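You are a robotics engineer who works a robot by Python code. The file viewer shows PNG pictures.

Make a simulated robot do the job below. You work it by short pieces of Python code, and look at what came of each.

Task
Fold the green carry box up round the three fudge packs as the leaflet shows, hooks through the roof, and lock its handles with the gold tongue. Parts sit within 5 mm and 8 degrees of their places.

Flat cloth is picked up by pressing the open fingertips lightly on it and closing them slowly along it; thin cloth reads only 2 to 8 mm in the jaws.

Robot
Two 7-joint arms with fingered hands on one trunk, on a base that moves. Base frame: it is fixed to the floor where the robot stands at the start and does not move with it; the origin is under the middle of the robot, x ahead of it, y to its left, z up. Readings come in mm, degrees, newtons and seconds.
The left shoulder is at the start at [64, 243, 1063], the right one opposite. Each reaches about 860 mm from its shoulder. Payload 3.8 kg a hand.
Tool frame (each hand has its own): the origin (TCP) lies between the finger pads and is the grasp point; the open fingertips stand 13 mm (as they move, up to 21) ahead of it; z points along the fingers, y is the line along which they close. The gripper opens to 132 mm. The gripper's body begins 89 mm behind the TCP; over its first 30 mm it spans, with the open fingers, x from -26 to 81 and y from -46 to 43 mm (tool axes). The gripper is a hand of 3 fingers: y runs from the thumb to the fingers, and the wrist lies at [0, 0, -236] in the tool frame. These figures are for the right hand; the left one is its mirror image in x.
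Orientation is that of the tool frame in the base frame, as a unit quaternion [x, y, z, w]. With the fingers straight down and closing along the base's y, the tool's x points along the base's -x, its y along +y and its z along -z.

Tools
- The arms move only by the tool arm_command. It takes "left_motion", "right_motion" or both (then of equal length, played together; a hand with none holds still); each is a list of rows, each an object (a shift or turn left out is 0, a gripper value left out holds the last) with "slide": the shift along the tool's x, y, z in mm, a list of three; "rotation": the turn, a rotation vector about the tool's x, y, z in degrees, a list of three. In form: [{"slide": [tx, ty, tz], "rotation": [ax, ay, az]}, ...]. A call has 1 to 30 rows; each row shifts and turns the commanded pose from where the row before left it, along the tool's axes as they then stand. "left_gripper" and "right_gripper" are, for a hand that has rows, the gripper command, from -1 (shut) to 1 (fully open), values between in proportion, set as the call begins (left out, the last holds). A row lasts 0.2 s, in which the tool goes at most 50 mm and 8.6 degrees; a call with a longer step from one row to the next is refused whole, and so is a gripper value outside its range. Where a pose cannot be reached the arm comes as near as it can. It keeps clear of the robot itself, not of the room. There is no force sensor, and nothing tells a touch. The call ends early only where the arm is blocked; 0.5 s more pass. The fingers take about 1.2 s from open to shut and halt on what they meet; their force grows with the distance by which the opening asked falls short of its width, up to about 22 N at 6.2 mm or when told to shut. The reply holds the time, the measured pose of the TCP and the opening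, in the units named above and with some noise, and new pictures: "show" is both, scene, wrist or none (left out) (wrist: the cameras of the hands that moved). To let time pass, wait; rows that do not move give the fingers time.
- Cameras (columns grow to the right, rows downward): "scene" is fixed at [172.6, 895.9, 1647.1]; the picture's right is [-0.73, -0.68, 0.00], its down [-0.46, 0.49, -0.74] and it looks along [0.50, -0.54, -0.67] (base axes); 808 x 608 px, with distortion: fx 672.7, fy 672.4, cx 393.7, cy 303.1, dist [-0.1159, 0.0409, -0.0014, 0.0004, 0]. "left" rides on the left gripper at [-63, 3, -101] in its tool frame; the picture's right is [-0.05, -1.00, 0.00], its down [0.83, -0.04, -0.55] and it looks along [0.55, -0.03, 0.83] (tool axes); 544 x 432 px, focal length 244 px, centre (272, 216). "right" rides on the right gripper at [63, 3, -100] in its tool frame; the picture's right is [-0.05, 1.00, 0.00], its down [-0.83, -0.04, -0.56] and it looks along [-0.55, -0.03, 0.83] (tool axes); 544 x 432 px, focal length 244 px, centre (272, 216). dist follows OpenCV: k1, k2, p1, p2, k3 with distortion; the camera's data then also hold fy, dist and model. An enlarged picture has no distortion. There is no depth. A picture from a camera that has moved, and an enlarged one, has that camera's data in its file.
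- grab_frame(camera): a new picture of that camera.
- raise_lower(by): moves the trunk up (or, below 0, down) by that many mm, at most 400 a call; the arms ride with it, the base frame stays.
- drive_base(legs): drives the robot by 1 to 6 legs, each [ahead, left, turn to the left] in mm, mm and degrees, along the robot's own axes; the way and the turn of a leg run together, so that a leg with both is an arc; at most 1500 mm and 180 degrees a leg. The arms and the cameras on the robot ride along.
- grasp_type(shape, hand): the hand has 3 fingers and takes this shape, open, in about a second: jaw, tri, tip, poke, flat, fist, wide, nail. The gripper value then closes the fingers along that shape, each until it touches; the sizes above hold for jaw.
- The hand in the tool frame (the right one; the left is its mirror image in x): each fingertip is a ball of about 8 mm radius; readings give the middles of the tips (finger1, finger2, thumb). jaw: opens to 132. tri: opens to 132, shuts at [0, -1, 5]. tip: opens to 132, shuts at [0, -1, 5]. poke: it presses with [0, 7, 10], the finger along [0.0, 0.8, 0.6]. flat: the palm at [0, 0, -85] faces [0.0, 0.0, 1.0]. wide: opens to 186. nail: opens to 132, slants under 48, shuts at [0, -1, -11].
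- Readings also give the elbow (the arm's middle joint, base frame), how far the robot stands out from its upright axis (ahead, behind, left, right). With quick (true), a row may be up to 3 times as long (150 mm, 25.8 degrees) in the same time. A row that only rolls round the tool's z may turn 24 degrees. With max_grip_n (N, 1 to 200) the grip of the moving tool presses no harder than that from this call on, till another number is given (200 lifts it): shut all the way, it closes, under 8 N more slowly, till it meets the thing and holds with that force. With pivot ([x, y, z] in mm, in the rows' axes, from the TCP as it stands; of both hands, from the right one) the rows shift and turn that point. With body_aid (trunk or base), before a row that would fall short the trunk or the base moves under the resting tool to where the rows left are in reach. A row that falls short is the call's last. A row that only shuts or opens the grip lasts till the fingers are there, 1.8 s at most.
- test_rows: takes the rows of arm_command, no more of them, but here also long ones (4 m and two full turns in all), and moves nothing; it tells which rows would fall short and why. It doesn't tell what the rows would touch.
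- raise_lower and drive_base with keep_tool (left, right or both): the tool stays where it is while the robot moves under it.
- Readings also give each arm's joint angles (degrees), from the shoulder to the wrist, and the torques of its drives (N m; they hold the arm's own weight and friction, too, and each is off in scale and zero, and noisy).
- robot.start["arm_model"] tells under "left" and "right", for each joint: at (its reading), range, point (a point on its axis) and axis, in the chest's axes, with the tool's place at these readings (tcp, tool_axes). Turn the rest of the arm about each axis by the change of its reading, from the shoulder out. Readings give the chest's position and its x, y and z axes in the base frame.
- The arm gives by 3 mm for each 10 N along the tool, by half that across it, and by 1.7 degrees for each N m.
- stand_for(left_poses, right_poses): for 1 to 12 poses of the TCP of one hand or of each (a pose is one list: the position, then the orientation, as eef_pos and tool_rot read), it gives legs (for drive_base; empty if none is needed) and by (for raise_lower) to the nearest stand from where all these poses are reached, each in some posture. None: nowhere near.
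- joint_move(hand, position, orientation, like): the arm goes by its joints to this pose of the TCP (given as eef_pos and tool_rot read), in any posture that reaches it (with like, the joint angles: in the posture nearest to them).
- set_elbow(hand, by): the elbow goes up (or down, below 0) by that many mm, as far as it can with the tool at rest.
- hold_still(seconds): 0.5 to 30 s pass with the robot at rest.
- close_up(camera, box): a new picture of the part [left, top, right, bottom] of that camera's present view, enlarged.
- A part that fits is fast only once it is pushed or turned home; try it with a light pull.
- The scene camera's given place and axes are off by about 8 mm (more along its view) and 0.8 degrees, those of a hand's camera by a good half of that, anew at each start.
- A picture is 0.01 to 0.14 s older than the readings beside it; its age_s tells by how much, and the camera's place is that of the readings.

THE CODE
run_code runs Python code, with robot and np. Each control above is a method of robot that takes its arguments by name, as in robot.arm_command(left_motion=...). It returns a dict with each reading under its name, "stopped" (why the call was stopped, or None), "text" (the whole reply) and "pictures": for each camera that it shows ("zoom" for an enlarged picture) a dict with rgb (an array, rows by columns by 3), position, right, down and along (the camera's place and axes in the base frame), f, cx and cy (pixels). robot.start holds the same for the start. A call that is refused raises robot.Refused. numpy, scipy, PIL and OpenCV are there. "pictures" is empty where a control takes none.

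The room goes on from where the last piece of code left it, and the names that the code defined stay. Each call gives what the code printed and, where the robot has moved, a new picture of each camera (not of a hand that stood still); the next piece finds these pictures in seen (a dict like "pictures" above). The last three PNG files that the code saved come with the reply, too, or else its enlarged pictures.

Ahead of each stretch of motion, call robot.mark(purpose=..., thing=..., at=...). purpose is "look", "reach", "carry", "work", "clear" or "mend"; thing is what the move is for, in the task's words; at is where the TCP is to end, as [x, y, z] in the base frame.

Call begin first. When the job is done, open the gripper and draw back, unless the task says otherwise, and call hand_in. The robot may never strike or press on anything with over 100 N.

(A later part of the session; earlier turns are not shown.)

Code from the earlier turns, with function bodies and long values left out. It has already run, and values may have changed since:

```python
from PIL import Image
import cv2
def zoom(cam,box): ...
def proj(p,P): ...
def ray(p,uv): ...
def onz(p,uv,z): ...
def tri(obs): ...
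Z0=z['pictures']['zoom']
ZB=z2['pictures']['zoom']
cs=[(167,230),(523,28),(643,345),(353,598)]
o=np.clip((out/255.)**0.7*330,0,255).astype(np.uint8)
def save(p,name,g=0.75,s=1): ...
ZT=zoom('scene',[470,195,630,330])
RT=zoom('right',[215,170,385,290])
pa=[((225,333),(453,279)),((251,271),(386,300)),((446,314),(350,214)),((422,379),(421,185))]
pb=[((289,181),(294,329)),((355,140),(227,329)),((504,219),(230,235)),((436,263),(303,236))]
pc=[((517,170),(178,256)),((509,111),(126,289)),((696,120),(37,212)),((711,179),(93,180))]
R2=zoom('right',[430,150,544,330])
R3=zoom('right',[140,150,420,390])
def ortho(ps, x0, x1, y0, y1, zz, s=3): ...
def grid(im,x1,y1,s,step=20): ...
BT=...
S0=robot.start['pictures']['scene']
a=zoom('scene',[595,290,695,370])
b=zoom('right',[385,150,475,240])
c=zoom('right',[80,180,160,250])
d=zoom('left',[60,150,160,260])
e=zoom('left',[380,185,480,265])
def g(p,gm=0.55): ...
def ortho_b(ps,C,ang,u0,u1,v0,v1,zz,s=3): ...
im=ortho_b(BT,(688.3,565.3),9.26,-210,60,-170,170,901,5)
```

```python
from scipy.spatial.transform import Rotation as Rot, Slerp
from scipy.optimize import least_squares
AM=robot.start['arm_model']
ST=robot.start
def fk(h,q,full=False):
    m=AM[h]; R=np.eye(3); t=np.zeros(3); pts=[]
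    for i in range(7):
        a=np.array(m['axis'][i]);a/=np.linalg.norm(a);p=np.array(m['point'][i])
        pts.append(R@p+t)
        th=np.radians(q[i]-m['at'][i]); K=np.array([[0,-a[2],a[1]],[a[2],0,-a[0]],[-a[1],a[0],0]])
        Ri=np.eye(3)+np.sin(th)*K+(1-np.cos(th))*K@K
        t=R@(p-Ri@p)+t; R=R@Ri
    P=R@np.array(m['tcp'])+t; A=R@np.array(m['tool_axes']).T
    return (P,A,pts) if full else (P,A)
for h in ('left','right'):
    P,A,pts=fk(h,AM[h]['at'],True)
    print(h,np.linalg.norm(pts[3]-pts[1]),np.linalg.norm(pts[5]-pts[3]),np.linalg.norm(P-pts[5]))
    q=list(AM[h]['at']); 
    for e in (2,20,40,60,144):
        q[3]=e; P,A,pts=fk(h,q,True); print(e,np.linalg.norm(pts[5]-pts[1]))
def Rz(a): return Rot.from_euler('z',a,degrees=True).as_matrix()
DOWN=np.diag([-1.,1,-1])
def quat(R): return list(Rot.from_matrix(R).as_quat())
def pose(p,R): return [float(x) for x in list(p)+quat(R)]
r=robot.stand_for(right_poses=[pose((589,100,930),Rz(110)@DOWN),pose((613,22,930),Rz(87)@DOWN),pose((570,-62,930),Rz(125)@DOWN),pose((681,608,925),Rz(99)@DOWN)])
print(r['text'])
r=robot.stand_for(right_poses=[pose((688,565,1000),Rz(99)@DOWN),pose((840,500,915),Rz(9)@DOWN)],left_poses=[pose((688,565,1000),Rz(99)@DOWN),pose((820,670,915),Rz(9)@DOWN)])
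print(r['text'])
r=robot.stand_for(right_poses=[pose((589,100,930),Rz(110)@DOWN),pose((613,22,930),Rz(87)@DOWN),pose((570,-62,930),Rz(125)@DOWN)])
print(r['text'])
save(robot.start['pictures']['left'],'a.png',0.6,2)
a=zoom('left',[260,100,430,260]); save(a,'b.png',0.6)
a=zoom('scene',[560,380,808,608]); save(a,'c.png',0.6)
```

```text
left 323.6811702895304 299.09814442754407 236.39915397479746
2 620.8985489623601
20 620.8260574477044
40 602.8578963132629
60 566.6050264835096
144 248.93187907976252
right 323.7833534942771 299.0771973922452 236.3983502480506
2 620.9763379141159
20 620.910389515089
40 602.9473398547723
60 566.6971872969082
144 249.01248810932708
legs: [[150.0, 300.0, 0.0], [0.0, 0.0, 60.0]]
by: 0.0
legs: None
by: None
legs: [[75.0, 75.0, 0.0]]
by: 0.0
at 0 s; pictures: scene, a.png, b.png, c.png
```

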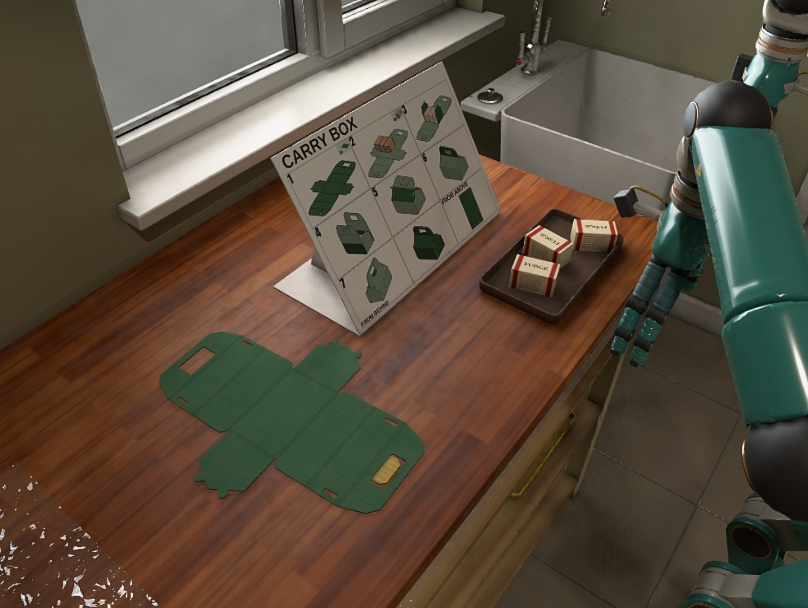

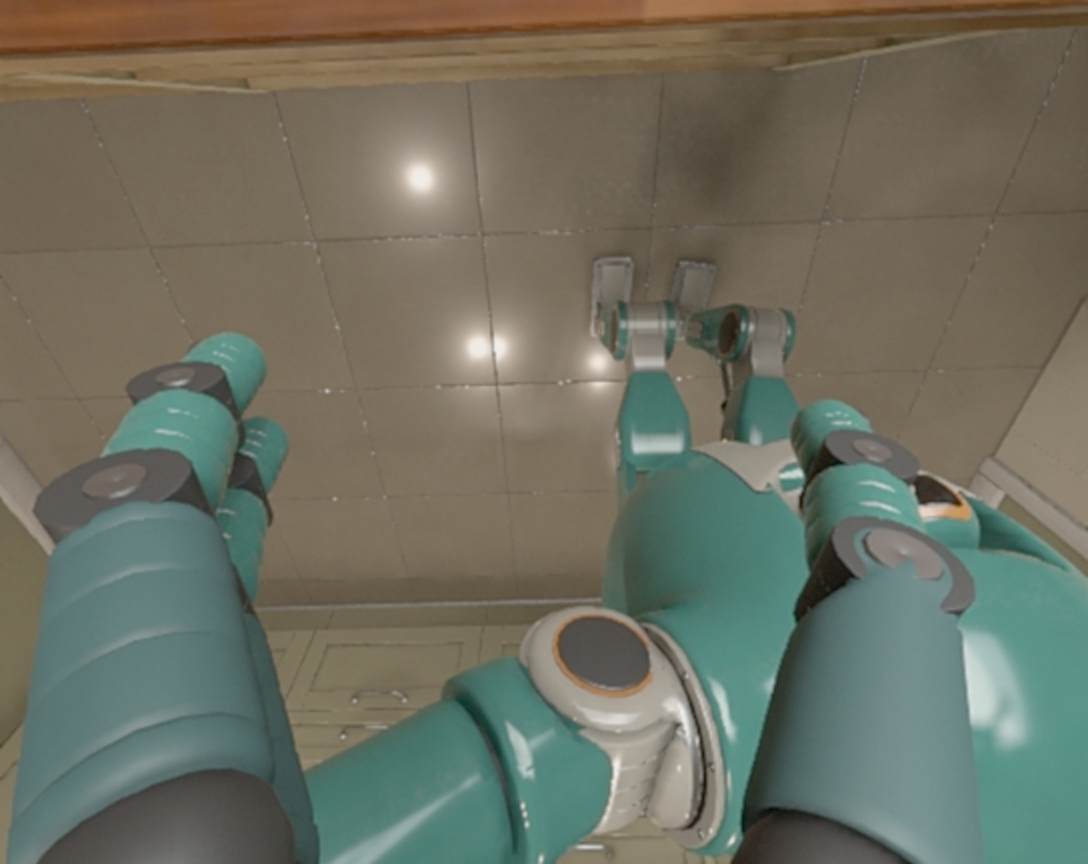

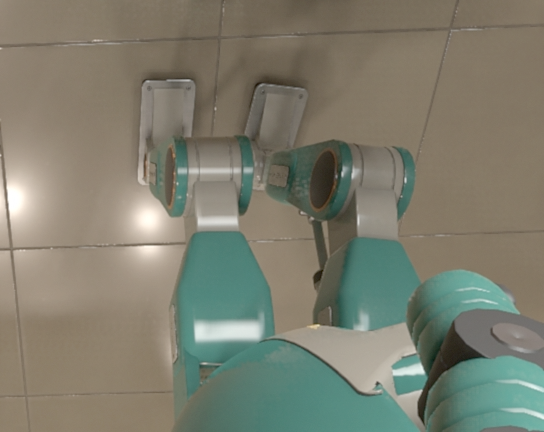

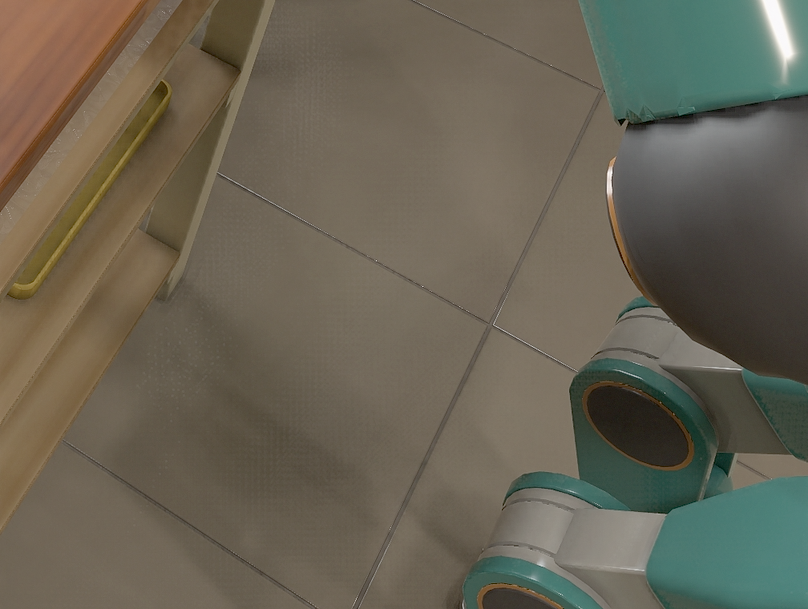

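```python
ZL=zoom('left',[260,100,430,260]); ZS=zoom('scene',[560,380,808,608])
print('knee',tri([(ZL,(323,178)),(ZS,(637,423))]))
print('toe',onz(ZL,(168,80),20),onz(ZL,(285,86),20))
R0=ST['pictures']['right'];L0=ST['pictures']['left']
print('handle',tri([(S0,(575,418)),(R0,(255,133))]),tri([(S0,(514,497)),(R0,(330,124))]))
print('edge',onz(S0,(400,604),900),onz(S0,(620,310),900),onz(R0,(157,180),900),onz(R0,(540,128),900),onz(L0,(5,27),870),onz(L0,(540,4),870))
print('leaf',onz(Z0,cs[3],900),onz(Z0,cs[2],900))
for (x,y,zz) in [(688,565,1000),(760,480,915),(800,480,915),(840,500,915)]:
    r=robot.stand_for(right_poses=[pose((x,y,zz),Rz(9)@DOWN)]); print((x,y,zz),r['text'].replace('\n',' '))
r=robot.stand_for(right_poses=[pose((700,500,915),Rz(9)@DOWN)],left_poses=[pose((680,670,915),Rz(9)@DOWN)]);print(r['text'])
r=robot.stand_for(right_poses=[pose((760,500,915),Rz(9)@DOWN)],left_poses=[pose((740,670,915),Rz(9)@DOWN)]);print(r['text'])
print(robot.test_rows(right_motion=[{'slide':[-300,0,250],'rotation':[0,0,0]}])['text'])
print(robot.test_rows(right_motion=[{'slide':[-350,-230,250],'rotation':[0,0,0]}])['text'])
```

```text
knee (array([ 78.8, -50. , 424.9]), [np.float64(3.8), np.float64(3.8)])
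toe [ 94.8 109.2  20. ] [  95.4 -102.5   20. ]
handle (array([521.8, -78.7, 434.2]), [np.float64(11.7), np.float64(11.7)]) (array([508.2, 177.1, 422.6]), [np.float64(11.6), np.float64(11.6)])
edge [383.1 657.9 900. ] [443.6  52.5 900. ] [ 482.7 -218.1  900. ] [426.7 398.3 900. ] [403.3 609.2 870. ] [456.5 -10.  870. ]
leaf [718.2 383.7 900. ] [755.1 -38.7 900. ]
(688, 565, 1000) legs: [[75.0, 525.0, 0.0], [0.0, 0.0, 30.0]] by: 0.0
(760, 480, 915) legs: [[150.0, 225.0, 0.0], [0.0, 0.0, 60.0]] by: 0.0
(800, 480, 915) legs: [[150.0, 300.0, 0.0], [0.0, 0.0, 60.0]] by: 0.0
(840, 500, 915) legs: [[150.0, 300.0, 0.0], [0.0, 0.0, 60.0]] by: 0.0
legs: [[150.0, 300.0, 0.0], [0.0, 0.0, 15.0]]
by: 0.0
legs: None
by: None
right hand would fall short: row 1 (row 1: the arm is stretched; short by 13.0 mm and 0.0 degrees; no clear posture reaches the last pose from here; it does with the base 100.0 mm ahead and 0.0 to the left; it does with the tool turned by [11.0, -11.0, 0.0] degrees about the base axes; with body_aid the robot looks for a place from which the rows are in reach)
right fingertips at the last pose, as now bent (base frame): [[660.0, 64.0, 933.0], [684.0, 64.0, 933.0], [672.0, -85.0, 934.0]]
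right hand would fall short: row 1 (row 1: the arm is stretched; short by 27.0 mm and 0.0 degrees; no clear posture reaches the last pose from here; it does with the base 100.0 mm ahead and 0.0 to the left; it does with the tool turned by [0.0, -15.0, 0.0] degrees about the base axes; with body_aid the robot looks for a place from which the rows are in reach)
right fingertips at the last pose, as now bent (base frame): [[710.0, -166.0, 933.0], [734.0, -166.0, 933.0], [721.0, -315.0, 934.0]]
at 0 s; pictures: scene, 031_zoom.png, 032_zoom.png
```

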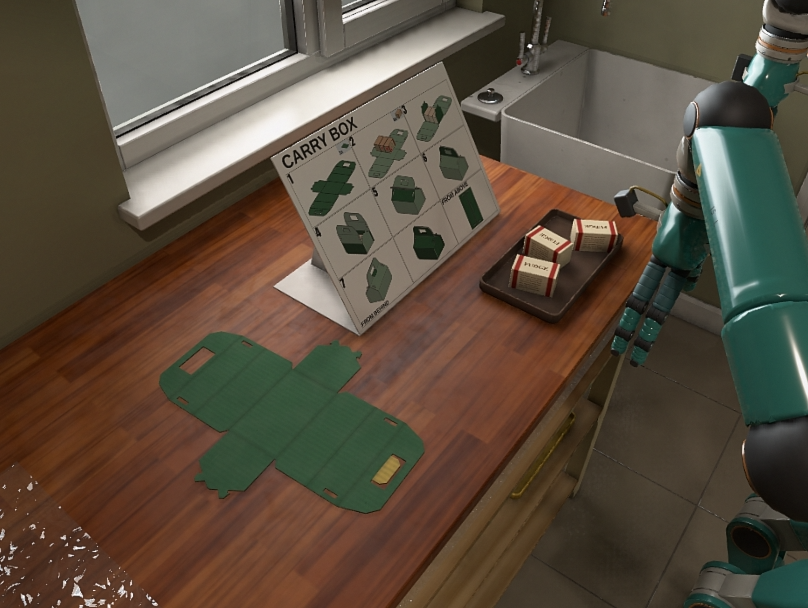

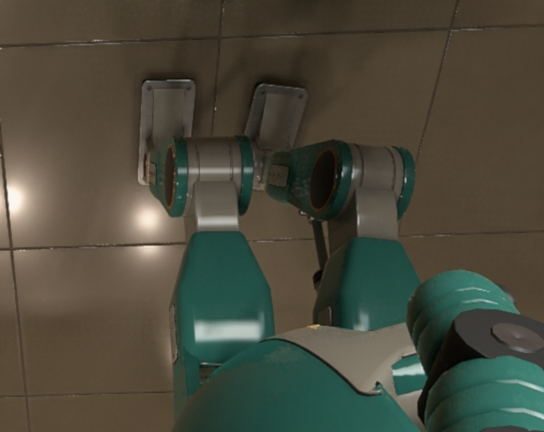

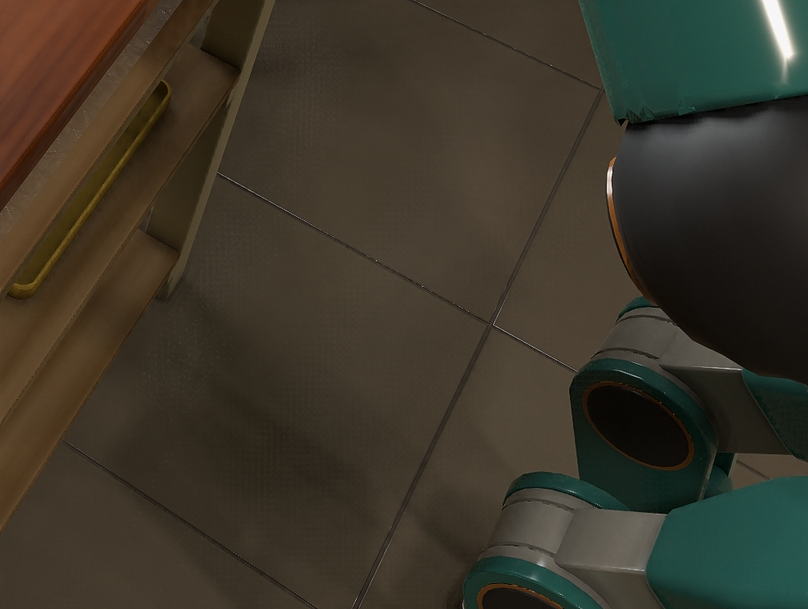

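```python
def chest_at(x,y,hd,dz=0):
    R=Rz(hd); return R@np.array([41.1,0,1074.4+dz])+np.array([x,y,0]), R@np.array(ST['chest axes']).T
def chest_of(r): return np.array(r['chest position']),np.array(r['chest axes']).T
def ik(h,ch,p,R,q0,w=0.002):
    cp,cR=ch; pl=cR.T@(np.array(p,float)-cp); Rl=cR.T@R
    rg=np.array(AM[h]['range']); q0=np.clip(np.array(q0,float),rg[:,0]+1.01,rg[:,1]-1.01)
    def f(q):
        P,A=fk(h,q); return np.r_[P-pl,Rot.from_matrix(A@Rl.T).as_rotvec()*200,w*(q-q0)]
    s=least_squares(f,q0,bounds=(rg[:,0]+1,rg[:,1]-1),max_nfev=60)
    P,A,pts=fk(h,s.x,True)
    return s.x,np.linalg.norm(s.fun[:6]),cR@pts[3]+cp
def ikpath(h,ch,poses,q0,n=6,verbose=True):
    q=np.array(q0,float); cp,cR=ch; P,A=fk(h,q); p0,R0=cR@P+cp,cR@A
    for p,R in poses:
        p=np.array(p,float); sl=Slerp([0,1],Rot.from_matrix([R0,R])); em=0
        for t in np.linspace(0,1,n+1)[1:]:
            q,e,el=ik(h,ch,p0+(p-p0)*t,sl(t).as_matrix(),q,0.02); em=max(em,e)
        if verbose: print(h,p,'q',np.round(q),'err %.1f max %.1f'%(e,em),'elbow',np.round(el))
        p0,R0=p,R
    return q
ch=chest_at(215,490,9)
for sgn in (90,-90):
    print(sgn)
    ikpath('right',ch,[((589,100,1030),Rz(21+sgn)@DOWN),((589,100,930),Rz(21+sgn)@DOWN),((613,22,930),Rz(-3+sgn)@DOWN),((570,-62,930),Rz(35+sgn)@DOWN),((600,200,1020),Rz(9+sgn)@DOWN),((681,608,1000),Rz(9+sgn)@DOWN),((681,608,925),Rz(9+sgn)@DOWN)],ST['right_joint angles'])
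# leaflet pack spacing
Image.fromarray(o[180:480,640:1000]).resize((1440,1200),Image.BICUBIC).save('a.png')
Image.fromarray(o[170:440,1170:1490]).resize((1280,1080),Image.BICUBIC).save('b.png')
```

```text
90
right [ 589.  100. 1030.] q [ 119.  128.  -68.  122.  118. -105. -167.] err 0.0 max 0.0 elbow [ 340.  -38. 1175.]
right [589. 100. 930.] q [ 113.  131.  -82.  130.  108.  -87. -168.] err 0.0 max 0.0 elbow [ 324.  -38. 1174.]
right [613.  22. 930.] q [ 110.  132.  -85.  116.  107.  -86. -160.] err 0.0 max 0.0 elbow [ 320.  -37. 1177.]
right [570. -62. 930.] q [  93.  139.  -79.  130.   90.  -77. -171.] err 103.5 max 103.5 elbow [ 290.  -18. 1215.]
right [ 600.  200. 1020.] q [ 162.  113. -107.  129.  117. -104. -131.] err 0.0 max 71.0 elbow [ 425.  -27. 1171.]
right [ 681.  608. 1000.] q [ 150.   36. -101.   84.  127.  -80. -110.] err 0.0 max 0.0 elbow [ 601.  322. 1271.]
right [681. 608. 925.] q [ 145.   35. -105.   89.  122.  -71. -107.] err 0.0 max 0.0 elbow [ 617.  327. 1242.]
-90
right [ 589.  100. 1030.] q [ 128.  127.  -75.  122.  116. -108.   15.] err 0.0 max 0.0 elbow [ 347.  -41. 1162.]
right [589. 100. 930.] q [121. 131. -89. 130. 106. -90.  13.] err 0.0 max 0.0 elbow [ 326.  -42. 1159.]
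right [613.  22. 930.] q [119. 132. -91. 116. 105. -90.  21.] err 0.0 max 0.0 elbow [ 321.  -41. 1161.]
right [570. -62. 930.] q [121. 141. -95. 107. 102. -92. -34.] err 0.0 max 0.0 elbow [ 272.  -37. 1149.]
right [ 600.  200. 1020.] q [ 127.  113.  -72.  129.  120. -102.   48.] err 0.0 max 0.0 elbow [ 420.  -26. 1179.]
right [ 681.  608. 1000.] q [136.  36. -79.  84. 111. -94.  78.] err 0.0 max 0.0 elbow [ 636.  314. 1207.]
right [681. 608. 925.] q [130.  36. -83.  89. 106. -86.  80.] err 0.0 max 0.0 elbow [ 648.  311. 1172.]
at 0 s; pictures: a.png, b.png
```

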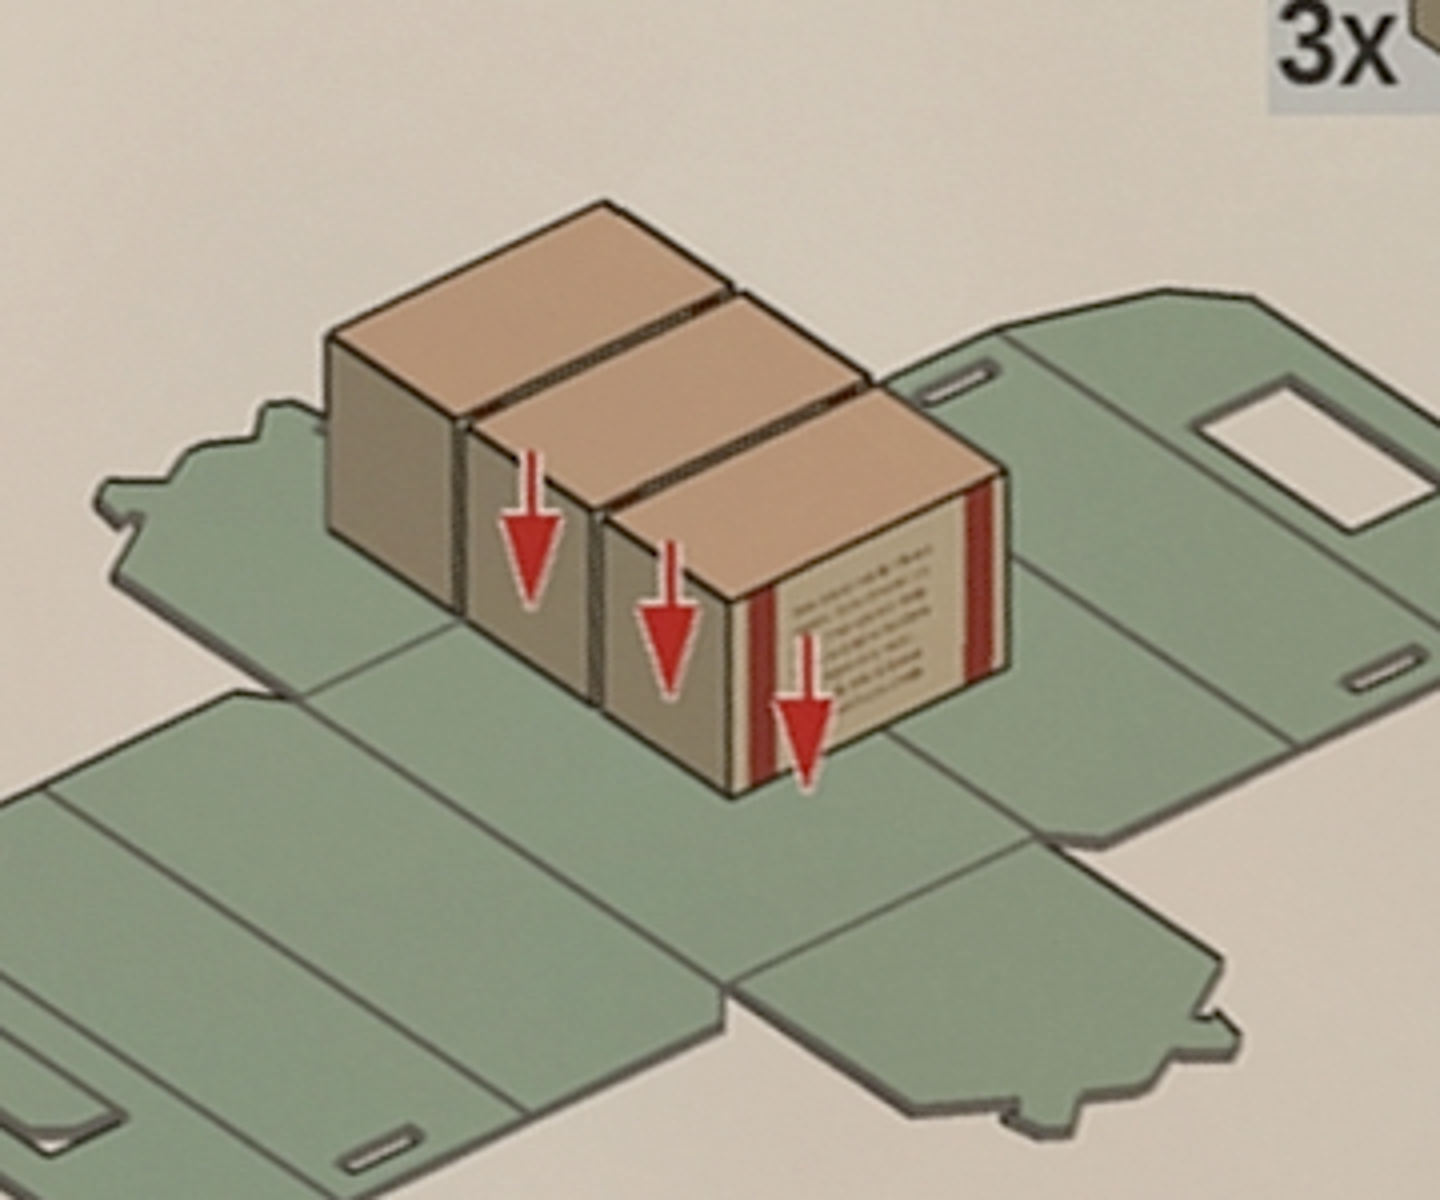

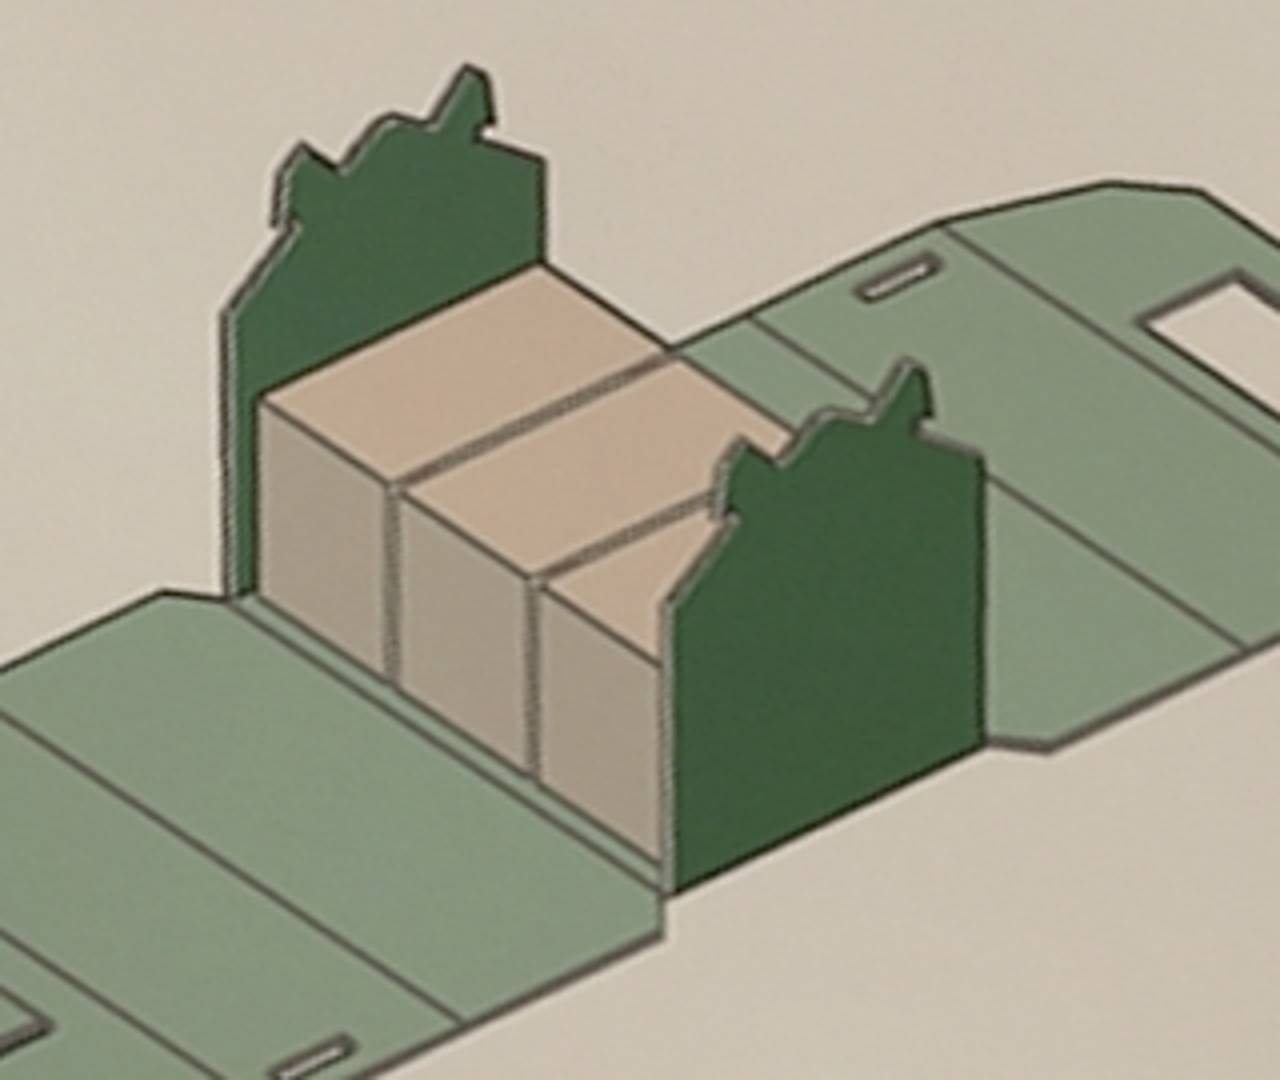

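```python
robot.mark(purpose='reach',thing='fudge packs and carry box',at=[576,518,1188])
r=robot.drive_base(legs=[[230,479,6]])
print(r['text'])
```

```text
time_s: 8.0
left_eef_pos: [463.9, 698.3, 1134.4]
left_tool_rot: [-0.043, 0.999, -0.001, 0.0]
left_gripper_width: 132.1
left_shape: jaw
left_fingertips: [[-12.1, 74.3, 4.8], [11.9, 73.2, 5.0], [0.0, -74.8, 3.7]]
left_joint angles: [15.9, 125.5, 52.5, 108.8, 136.5, -108.6, 141.3]
left_joint torques: [5.16, 7.79, 4.38, -2.98, -0.04, 0.01, -0.04]
left_elbow: [258.3, 884.5, 1253.8]
right_eef_pos: [529.5, 403.0, 1188.1]
right_tool_rot: [-0.041, 0.999, 0.0, 0.0]
right_gripper_width: 131.8
right_shape: jaw
right_fingertips: [[12.3, 73.4, 4.7], [-12.4, 73.7, 5.2], [0.3, -75.0, 3.1]]
right_joint angles: [148.0, 44.1, -60.6, 86.8, 125.8, -115.2, -0.8]
right_joint torques: [12.02, 2.37, 4.26, -2.96, 0.05, 0.09, -0.08]
right_elbow: [521.9, 139.9, 1282.0]
trunk travel left (down, up): [-375.0, 107.0]
robot x, y, heading: [159.0, 382.2, 5.1]
stands out: [433.0, 280.0, 568.0, 342.0]
chest position: [200.3, 386.4, 1074.2]
chest axes: [[0.8897, 0.075, -0.4503], [-0.084, 0.9965, 0.0], [0.4487, 0.0378, 0.8929]]
stopped in leg 1: the robot was blocked (the scanner: something stands in the base's way); the commanded pose is now the measured one
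at 8 s; pictures: scene, right, left
```

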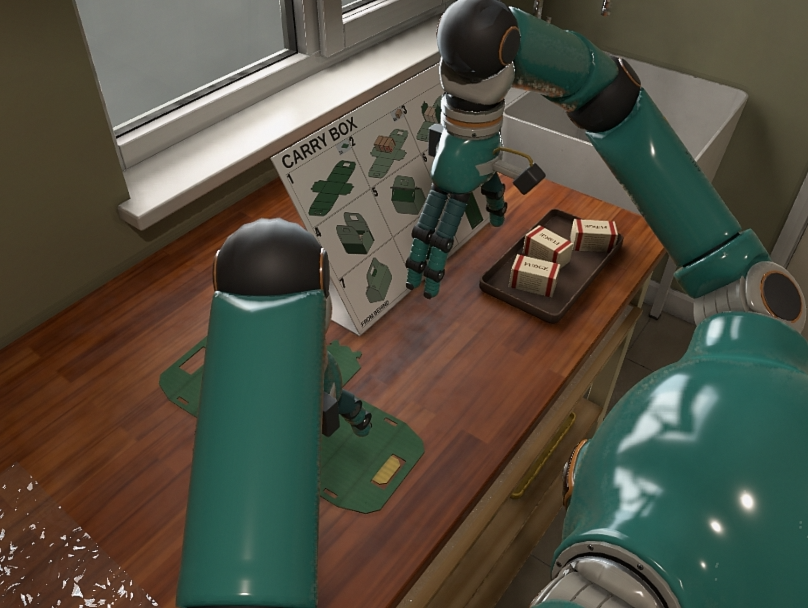

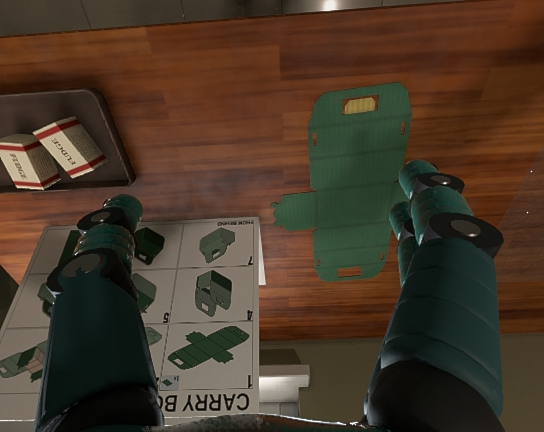

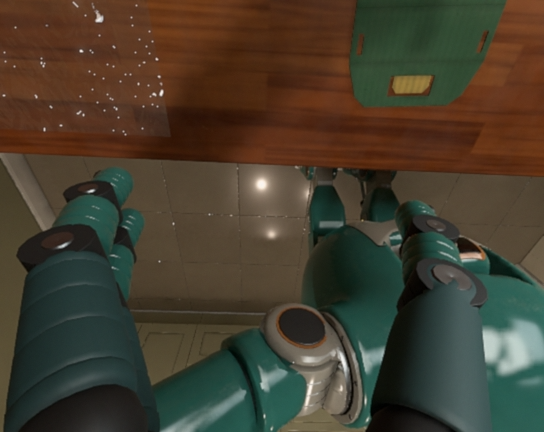

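```python
CAL=[]
def Rq(q): return Rot.from_quat(q).as_matrix()
def keep(name,p,r,h=None):
    d=dict(name=name,p=p,h=h)
    if h: d['tp']=np.array(r[h+'_eef_pos']); d['tR']=Rq(r[h+'_tool_rot'])
    CAL.append(d); return p
r1=r
keep('r1',zoom('right',[200,70,470,290]),r,'right')
keep('l1',zoom('left',[335,0,515,125]),r,'left')
keep('r1t',zoom('right',[0,80,160,205]),r,'right')
robot.mark(purpose='reach',thing='fudge packs and carry box',at=[514,521,1188])
r=robot.drive_base(legs=[[-4,118,0]])
print(r['text'])
```

```text
time_s: 10.1
left_eef_pos: [449.5, 817.8, 1134.9]
left_tool_rot: [-0.044, 0.999, -0.001, 0.0]
left_gripper_width: 132.1
left_shape: jaw
left_fingertips: [[-12.1, 74.3, 4.8], [11.9, 73.2, 5.0], [0.0, -74.8, 3.7]]
left_joint angles: [15.9, 125.5, 52.5, 108.8, 136.5, -108.6, 141.3]
left_joint torques: [5.06, 7.83, 4.41, -3.01, -0.04, -0.03, -0.05]
left_elbow: [244.4, 1003.2, 1253.7]
right_eef_pos: [516.4, 523.6, 1187.5]
right_tool_rot: [-0.043, 0.999, 0.0, 0.0]
right_gripper_width: 131.8
right_shape: jaw
right_fingertips: [[12.3, 73.4, 4.7], [-12.4, 73.7, 5.2], [0.3, -75.0, 3.1]]
right_joint angles: [148.0, 44.1, -60.6, 86.8, 125.8, -115.2, -0.8]
right_joint torques: [11.9, 3.47, 4.17, -2.9, 0.11, -0.01, 0.01]
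right_elbow: [509.8, 255.9, 1283.8]
trunk travel left (down, up): [-375.0, 107.0]
robot x, y, heading: [146.3, 499.0, 4.8]
stands out: [433.0, 280.0, 568.0, 341.0]
chest position: [186.3, 503.8, 1075.2]
chest axes: [[0.8896, 0.0762, -0.4504], [-0.0855, 0.9963, -0.0004], [0.4487, 0.0389, 0.8928]]
at 10 s; pictures: scene, right, left, 044_zoom.png, 045_zoom.png, 046_zoom.png
```

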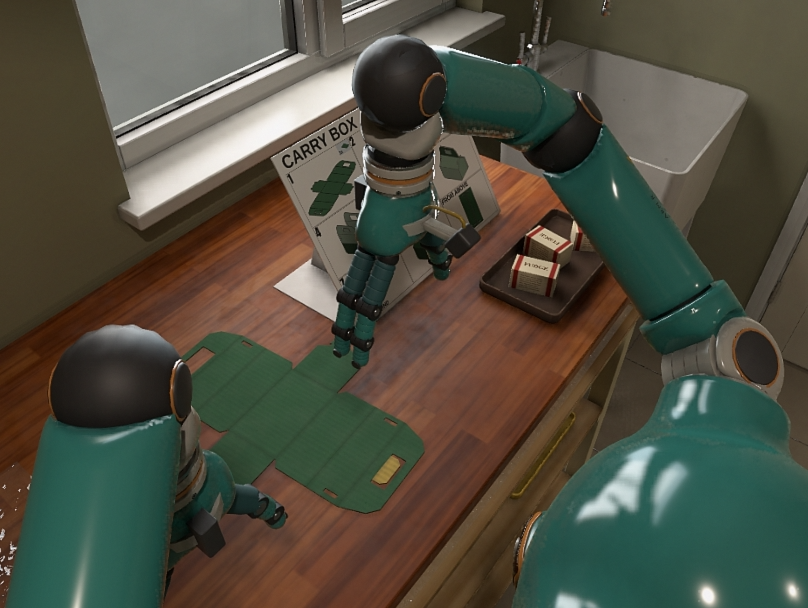

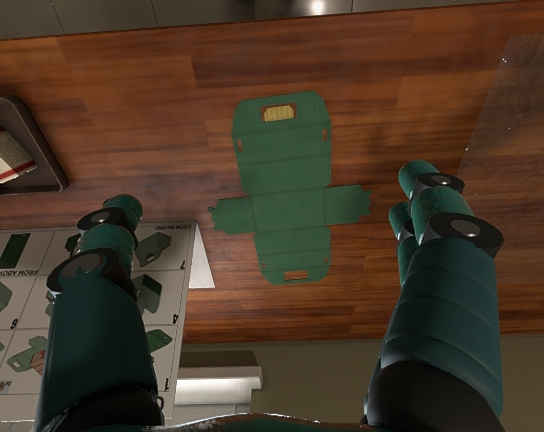

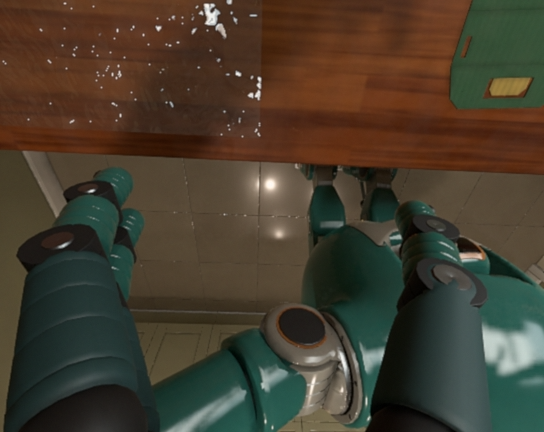

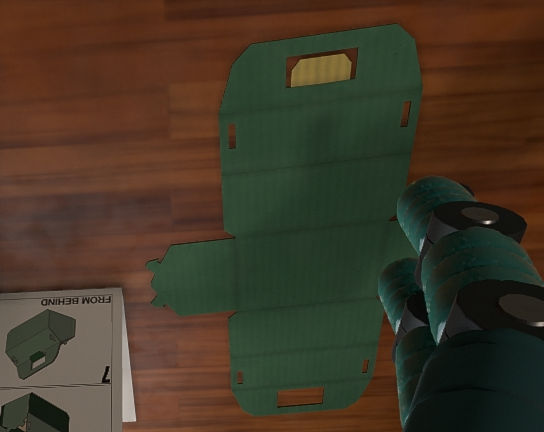

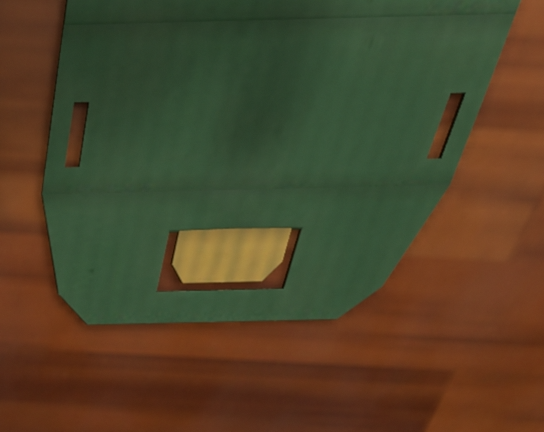

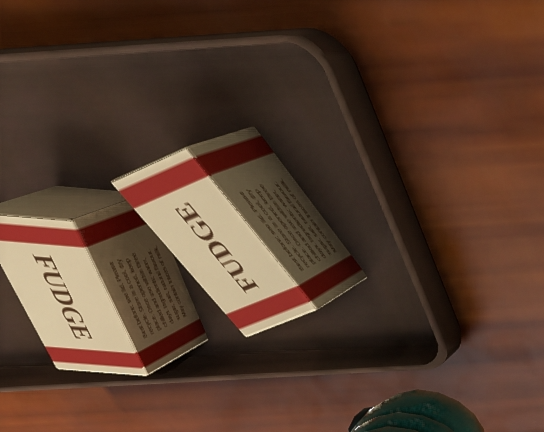

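```python
r2=r
for i in range(3):
    g_=robot.grab_frame(camera='right'); print(list(g_.keys()) if i==0 else '', g_['pictures']['right']['position'],np.round(g_['pictures']['right']['along'],4).tolist())
print(g_['text'])
for i in range(4):
    t=robot.hold_still(seconds=0.5); print(t['right_eef_pos'],t['right_tool_rot'],t['robot x, y, heading'],t['chest position'],t['right_joint angles'])
r2=t
keep('r2',zoom('right',[160,85,420,292]),r2,'right')
keep('l2',zoom('left',[405,0,544,115]),r2,'left')
keep('s2',zoom('scene',[300,170,490,380]),r2)
```

```text
['stopped', 'text', 'taken', 'pictures'] [ 455.3  518.6 1289.2] [0.5553, 0.0175, -0.8315]
 [ 455.3  518.6 1289.2] [0.5553, 0.0175, -0.8315]
 [ 455.3  518.6 1289.2] [0.5553, 0.0175, -0.8315]
taken
[516.3, 523.5, 1187.5] [-0.043, 0.999, 0.0, 0.0] [146.3, 499.3, 4.8] [186.2, 503.7, 1075.2] [148.0, 44.1, -60.6, 86.8, 125.8, -115.2, -0.8]
[516.3, 523.4, 1187.5] [-0.043, 0.999, 0.0, 0.0] [146.3, 499.2, 4.8] [186.2, 503.7, 1075.2] [148.0, 44.1, -60.6, 86.8, 125.8, -115.2, -0.8]
[516.3, 523.4, 1187.5] [-0.043, 0.999, 0.0, 0.0] [146.3, 499.2, 4.8] [186.2, 503.6, 1075.2] [148.0, 44.1, -60.6, 86.8, 125.8, -115.2, -0.8]
[516.3, 523.4, 1187.5] [-0.043, 0.999, 0.0, 0.0] [146.3, 499.2, 4.8] [186.2, 503.7, 1075.2] [148.0, 44.1, -60.6, 86.8, 125.8, -115.2, -0.8]
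at 12 s; pictures: scene, 056_zoom.png, 057_zoom.png, 058_zoom.png
```

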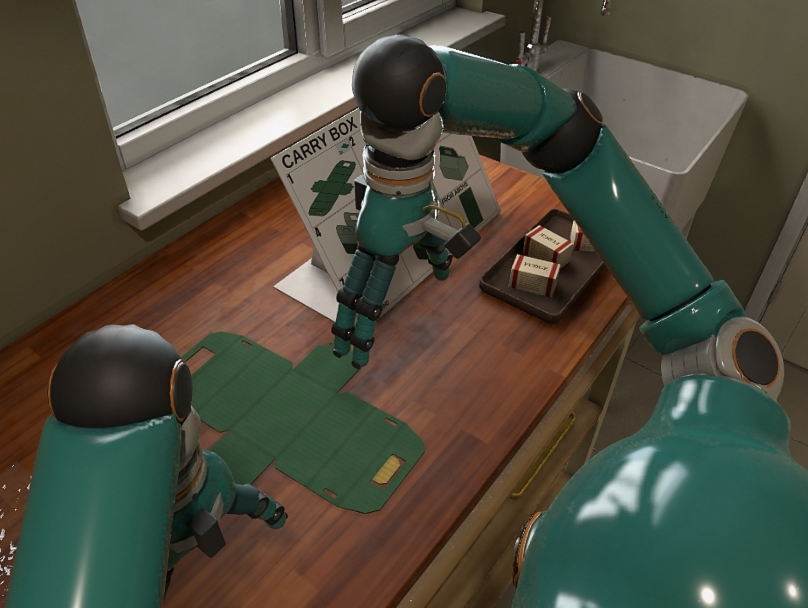

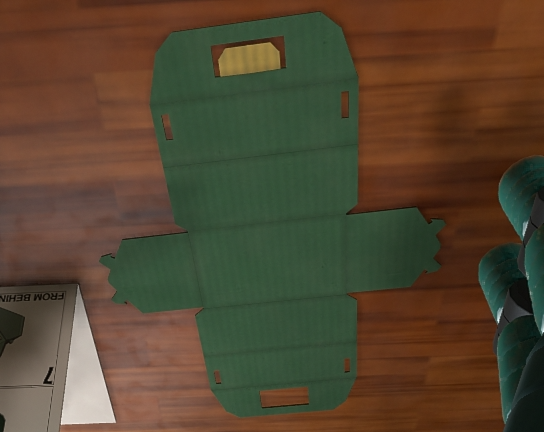

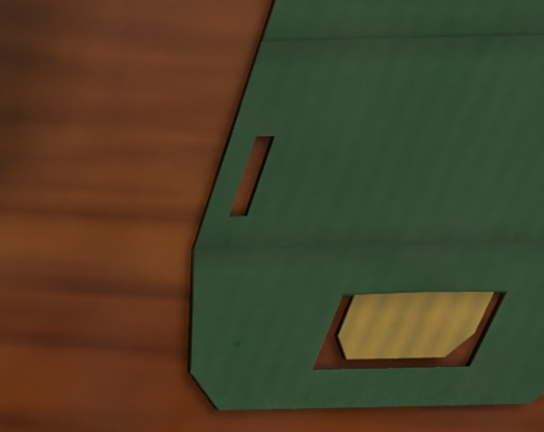

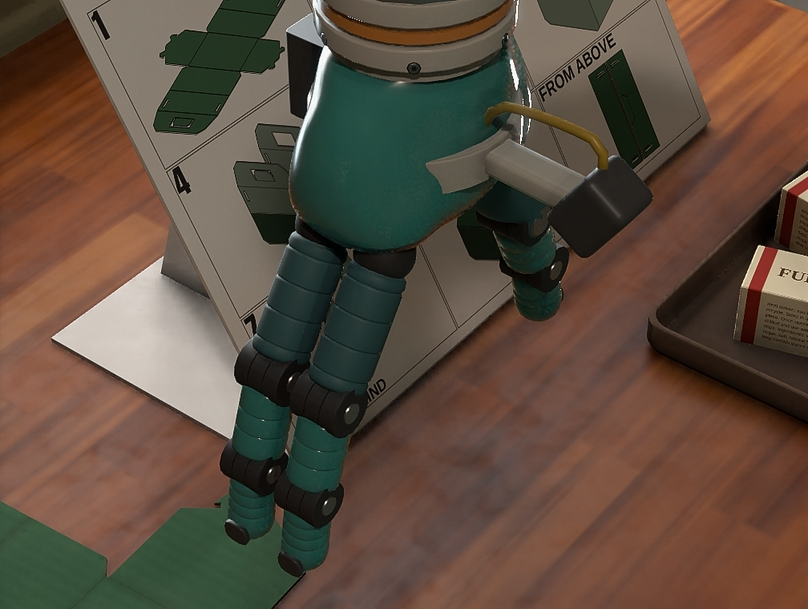

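```python
CMD={}
LAST={'r':r2}
def meas(r,h): return np.array(r[h+'_eef_pos']),Rq(r[h+'_tool_rot'])
def sync(h,r=None): CMD[h]=meas(r or LAST['r'],h)
sync('left');sync('right')
def torows(h,poses):
    p,R=CMD[h]; rows=[]
    for p1,R1 in poses:
        rows.append({'slide':[float(x) for x in R.T@(p1-p)],'rotation':[float(x) for x in Rot.from_matrix(R.T@R1).as_rotvec(degrees=True)]}); p,R=p1,R1
    return rows
def dense(start,wps,blend=0.0,m=200):
    # polyline through waypoints, corners rounded by blend (mm)
    P=[start[0]]+[np.array(w[0],float) for w in wps]; Rs=[start[1]]+[w[1] for w in wps]
    L=[max(np.linalg.norm(P[i+1]-P[i]),5.8*np.degrees(Rot.from_matrix(Rs[i].T@Rs[i+1]).magnitude()),1e-3) for i in range(len(P)-1)]
    s=np.r_[0,np.cumsum(L)]; m=max(m,int(s[-1])); t=np.linspace(0,s[-1],m)
    X=np.stack([np.interp(t,s,[p[k] for p in P]) for k in range(3)],1)
    Q=Slerp(s,Rot.from_matrix(Rs))(np.clip(t,0,s[-1])).as_quat()
    for i in range(1,m):
        if Q[i]@Q[i-1]<0: Q[i]*=-1
    if blend>0:
        k=int(min(blend/(s[-1]/m),m//2-1))
        if k>0:
            def sm(A):
                B=np.vstack([2*A[0]-A[k:0:-1],A,2*A[-1]-A[-2:-k-2:-1]]); ker=np.ones(2*k+1)/(2*k+1)
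                return np.stack([np.convolve(B[:,j],ker,'valid') for j in range(A.shape[1])],1)
            X=sm(X);Q=sm(Q)
    return X,Rot.from_quat(Q)
def timed(X,RR,step,n=None,ease=True,rstep=7.5):
    d=np.maximum(np.linalg.norm(np.diff(X,axis=0),axis=1)/step,np.degrees((RR[:-1].inv()*RR[1:]).magnitude())/rstep)+1e-9
    s=np.r_[0,np.cumsum(d)]
    def prof(n):
        w=np.ones(n)
        if ease and n>=4: w[0]=0.5;w[-1]=0.3;w[-2]=0.7
        return w
    if n is None:
        n=1
        while prof(n).sum()<s[-1]-1e-6: n+=1
    w=prof(n); tt=np.minimum(np.cumsum(w)/w.sum()*s[-1],s[-1])
    sl=Slerp(s,RR)
    return [(np.array([np.interp(t,s,X[:,k]) for k in range(3)]),sl(t).as_matrix()) for t in tt]
def plan(left=None,right=None,step=45,blend=30,ease=True,rstep=7.5):
    D={h:dense(CMD[h],w,blend) for h,w in (('left',left),('right',right)) if w}
    n=max(len(timed(*d,step,None,ease,rstep)) for d in D.values())
    return {h:timed(*d,step,n,ease,rstep) for h,d in D.items()}
def brief(r,hs):
    for h in hs:
        p,R=meas(r,h); e=Rot.from_matrix(R@CMD[h][1].T).as_rotvec(degrees=True)
        print(h,'pos',p,'err',p-CMD[h][0],'rerr',e,'w',r[h+'_gripper_width'],'elbow',r[h+'_elbow'],'q',r[h+'_joint angles'])
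        print('   tips',r[h+'_fingertips'],'tq',r[h+'_joint torques'])
    if r['stopped']: print('STOPPED',r['stopped'])
def play(PL,lg=None,rg=None,quiet=False,**kw):
    n=len(next(iter(PL.values())))
    for i in range(0,n,30):
        a=dict(kw)
        for h,ps in PL.items(): a[h+'_motion']=torows(h,ps[i:i+30])
        if lg is not None: a['left_gripper']=lg
        if rg is not None: a['right_gripper']=rg
        r=robot.arm_command(**a); LAST['r']=r
        for h,ps in PL.items(): CMD[h]=ps[i:i+30][-1]
        if r['stopped'] or 'short' in r['text']:
            print(r['text']); 
            for h in PL: sync(h,r)
            raise RuntimeError('stopped')
    if not quiet: brief(r,PL.keys())
    return r
def check(PL):
    a={h+'_motion':torows(h,ps[:30]) for h,ps in PL.items()}
    t=robot.test_rows(**a)['text']; print(len(next(iter(PL.values()))),'rows:',t); return t
def go(left=None,right=None,step=45,blend=30,lg=None,rg=None,ease=True,rstep=7.5,**kw):
    return play(plan(left,right,step,blend,ease,rstep),lg,rg,**kw)
def gw(w): return float(np.clip(2*w/132-1,-1,1))
def grip(h,val,n=1,**kw):
    return play({h:[CMD[h]]*n},**{h[0]+'g':val},**kw)
PL=plan(right=[((585,110,1030),Rz(21-90)@DOWN)])
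t=check(PL)
```

```text
12 rows: every row is in reach
right fingertips at the last pose, as now bent (base frame): [[649.0, 146.0, 1025.0], [658.0, 124.0, 1025.0], [514.0, 82.0, 1026.0]]
at 12 s; pictures: scene
```

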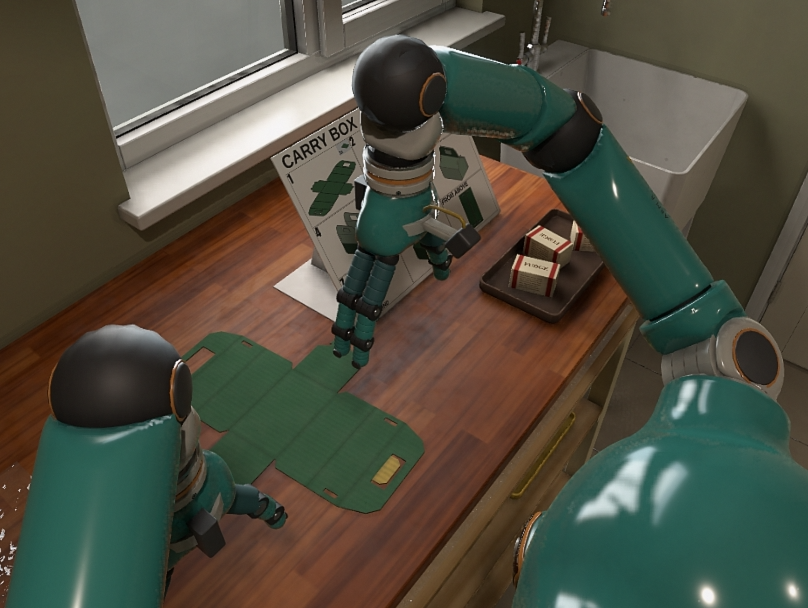

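```python
robot.mark(purpose='reach',thing='first fudge pack',at=[589,100,932])
r=go(right=[((587,104,1010),Rz(21-90)@DOWN)],rg=gw(100))
keep('r3',zoom('right',[130,40,430,280]),r,'right')
r3=r
```

```text
right pos [ 586.3  103.5 1011.2] err [-0.7 -0.5  1.2] rerr [ 0.2  0.3 -0.2] w 97.1 elbow [326.0, -25.3, 1180.1] q [117.6, 111.3, -73.2, 108.5, 110.9, -101.5, 10.8]
   tips [[11.8, 57.4, 5.2], [-11.2, 58.7, 5.2], [-0.7, -59.3, 3.4]] tq [5.87, 1.29, 5.87, -1.95, 0.09, -0.01, 0.06]
at 15 s; pictures: scene, right, 063_zoom.png
```

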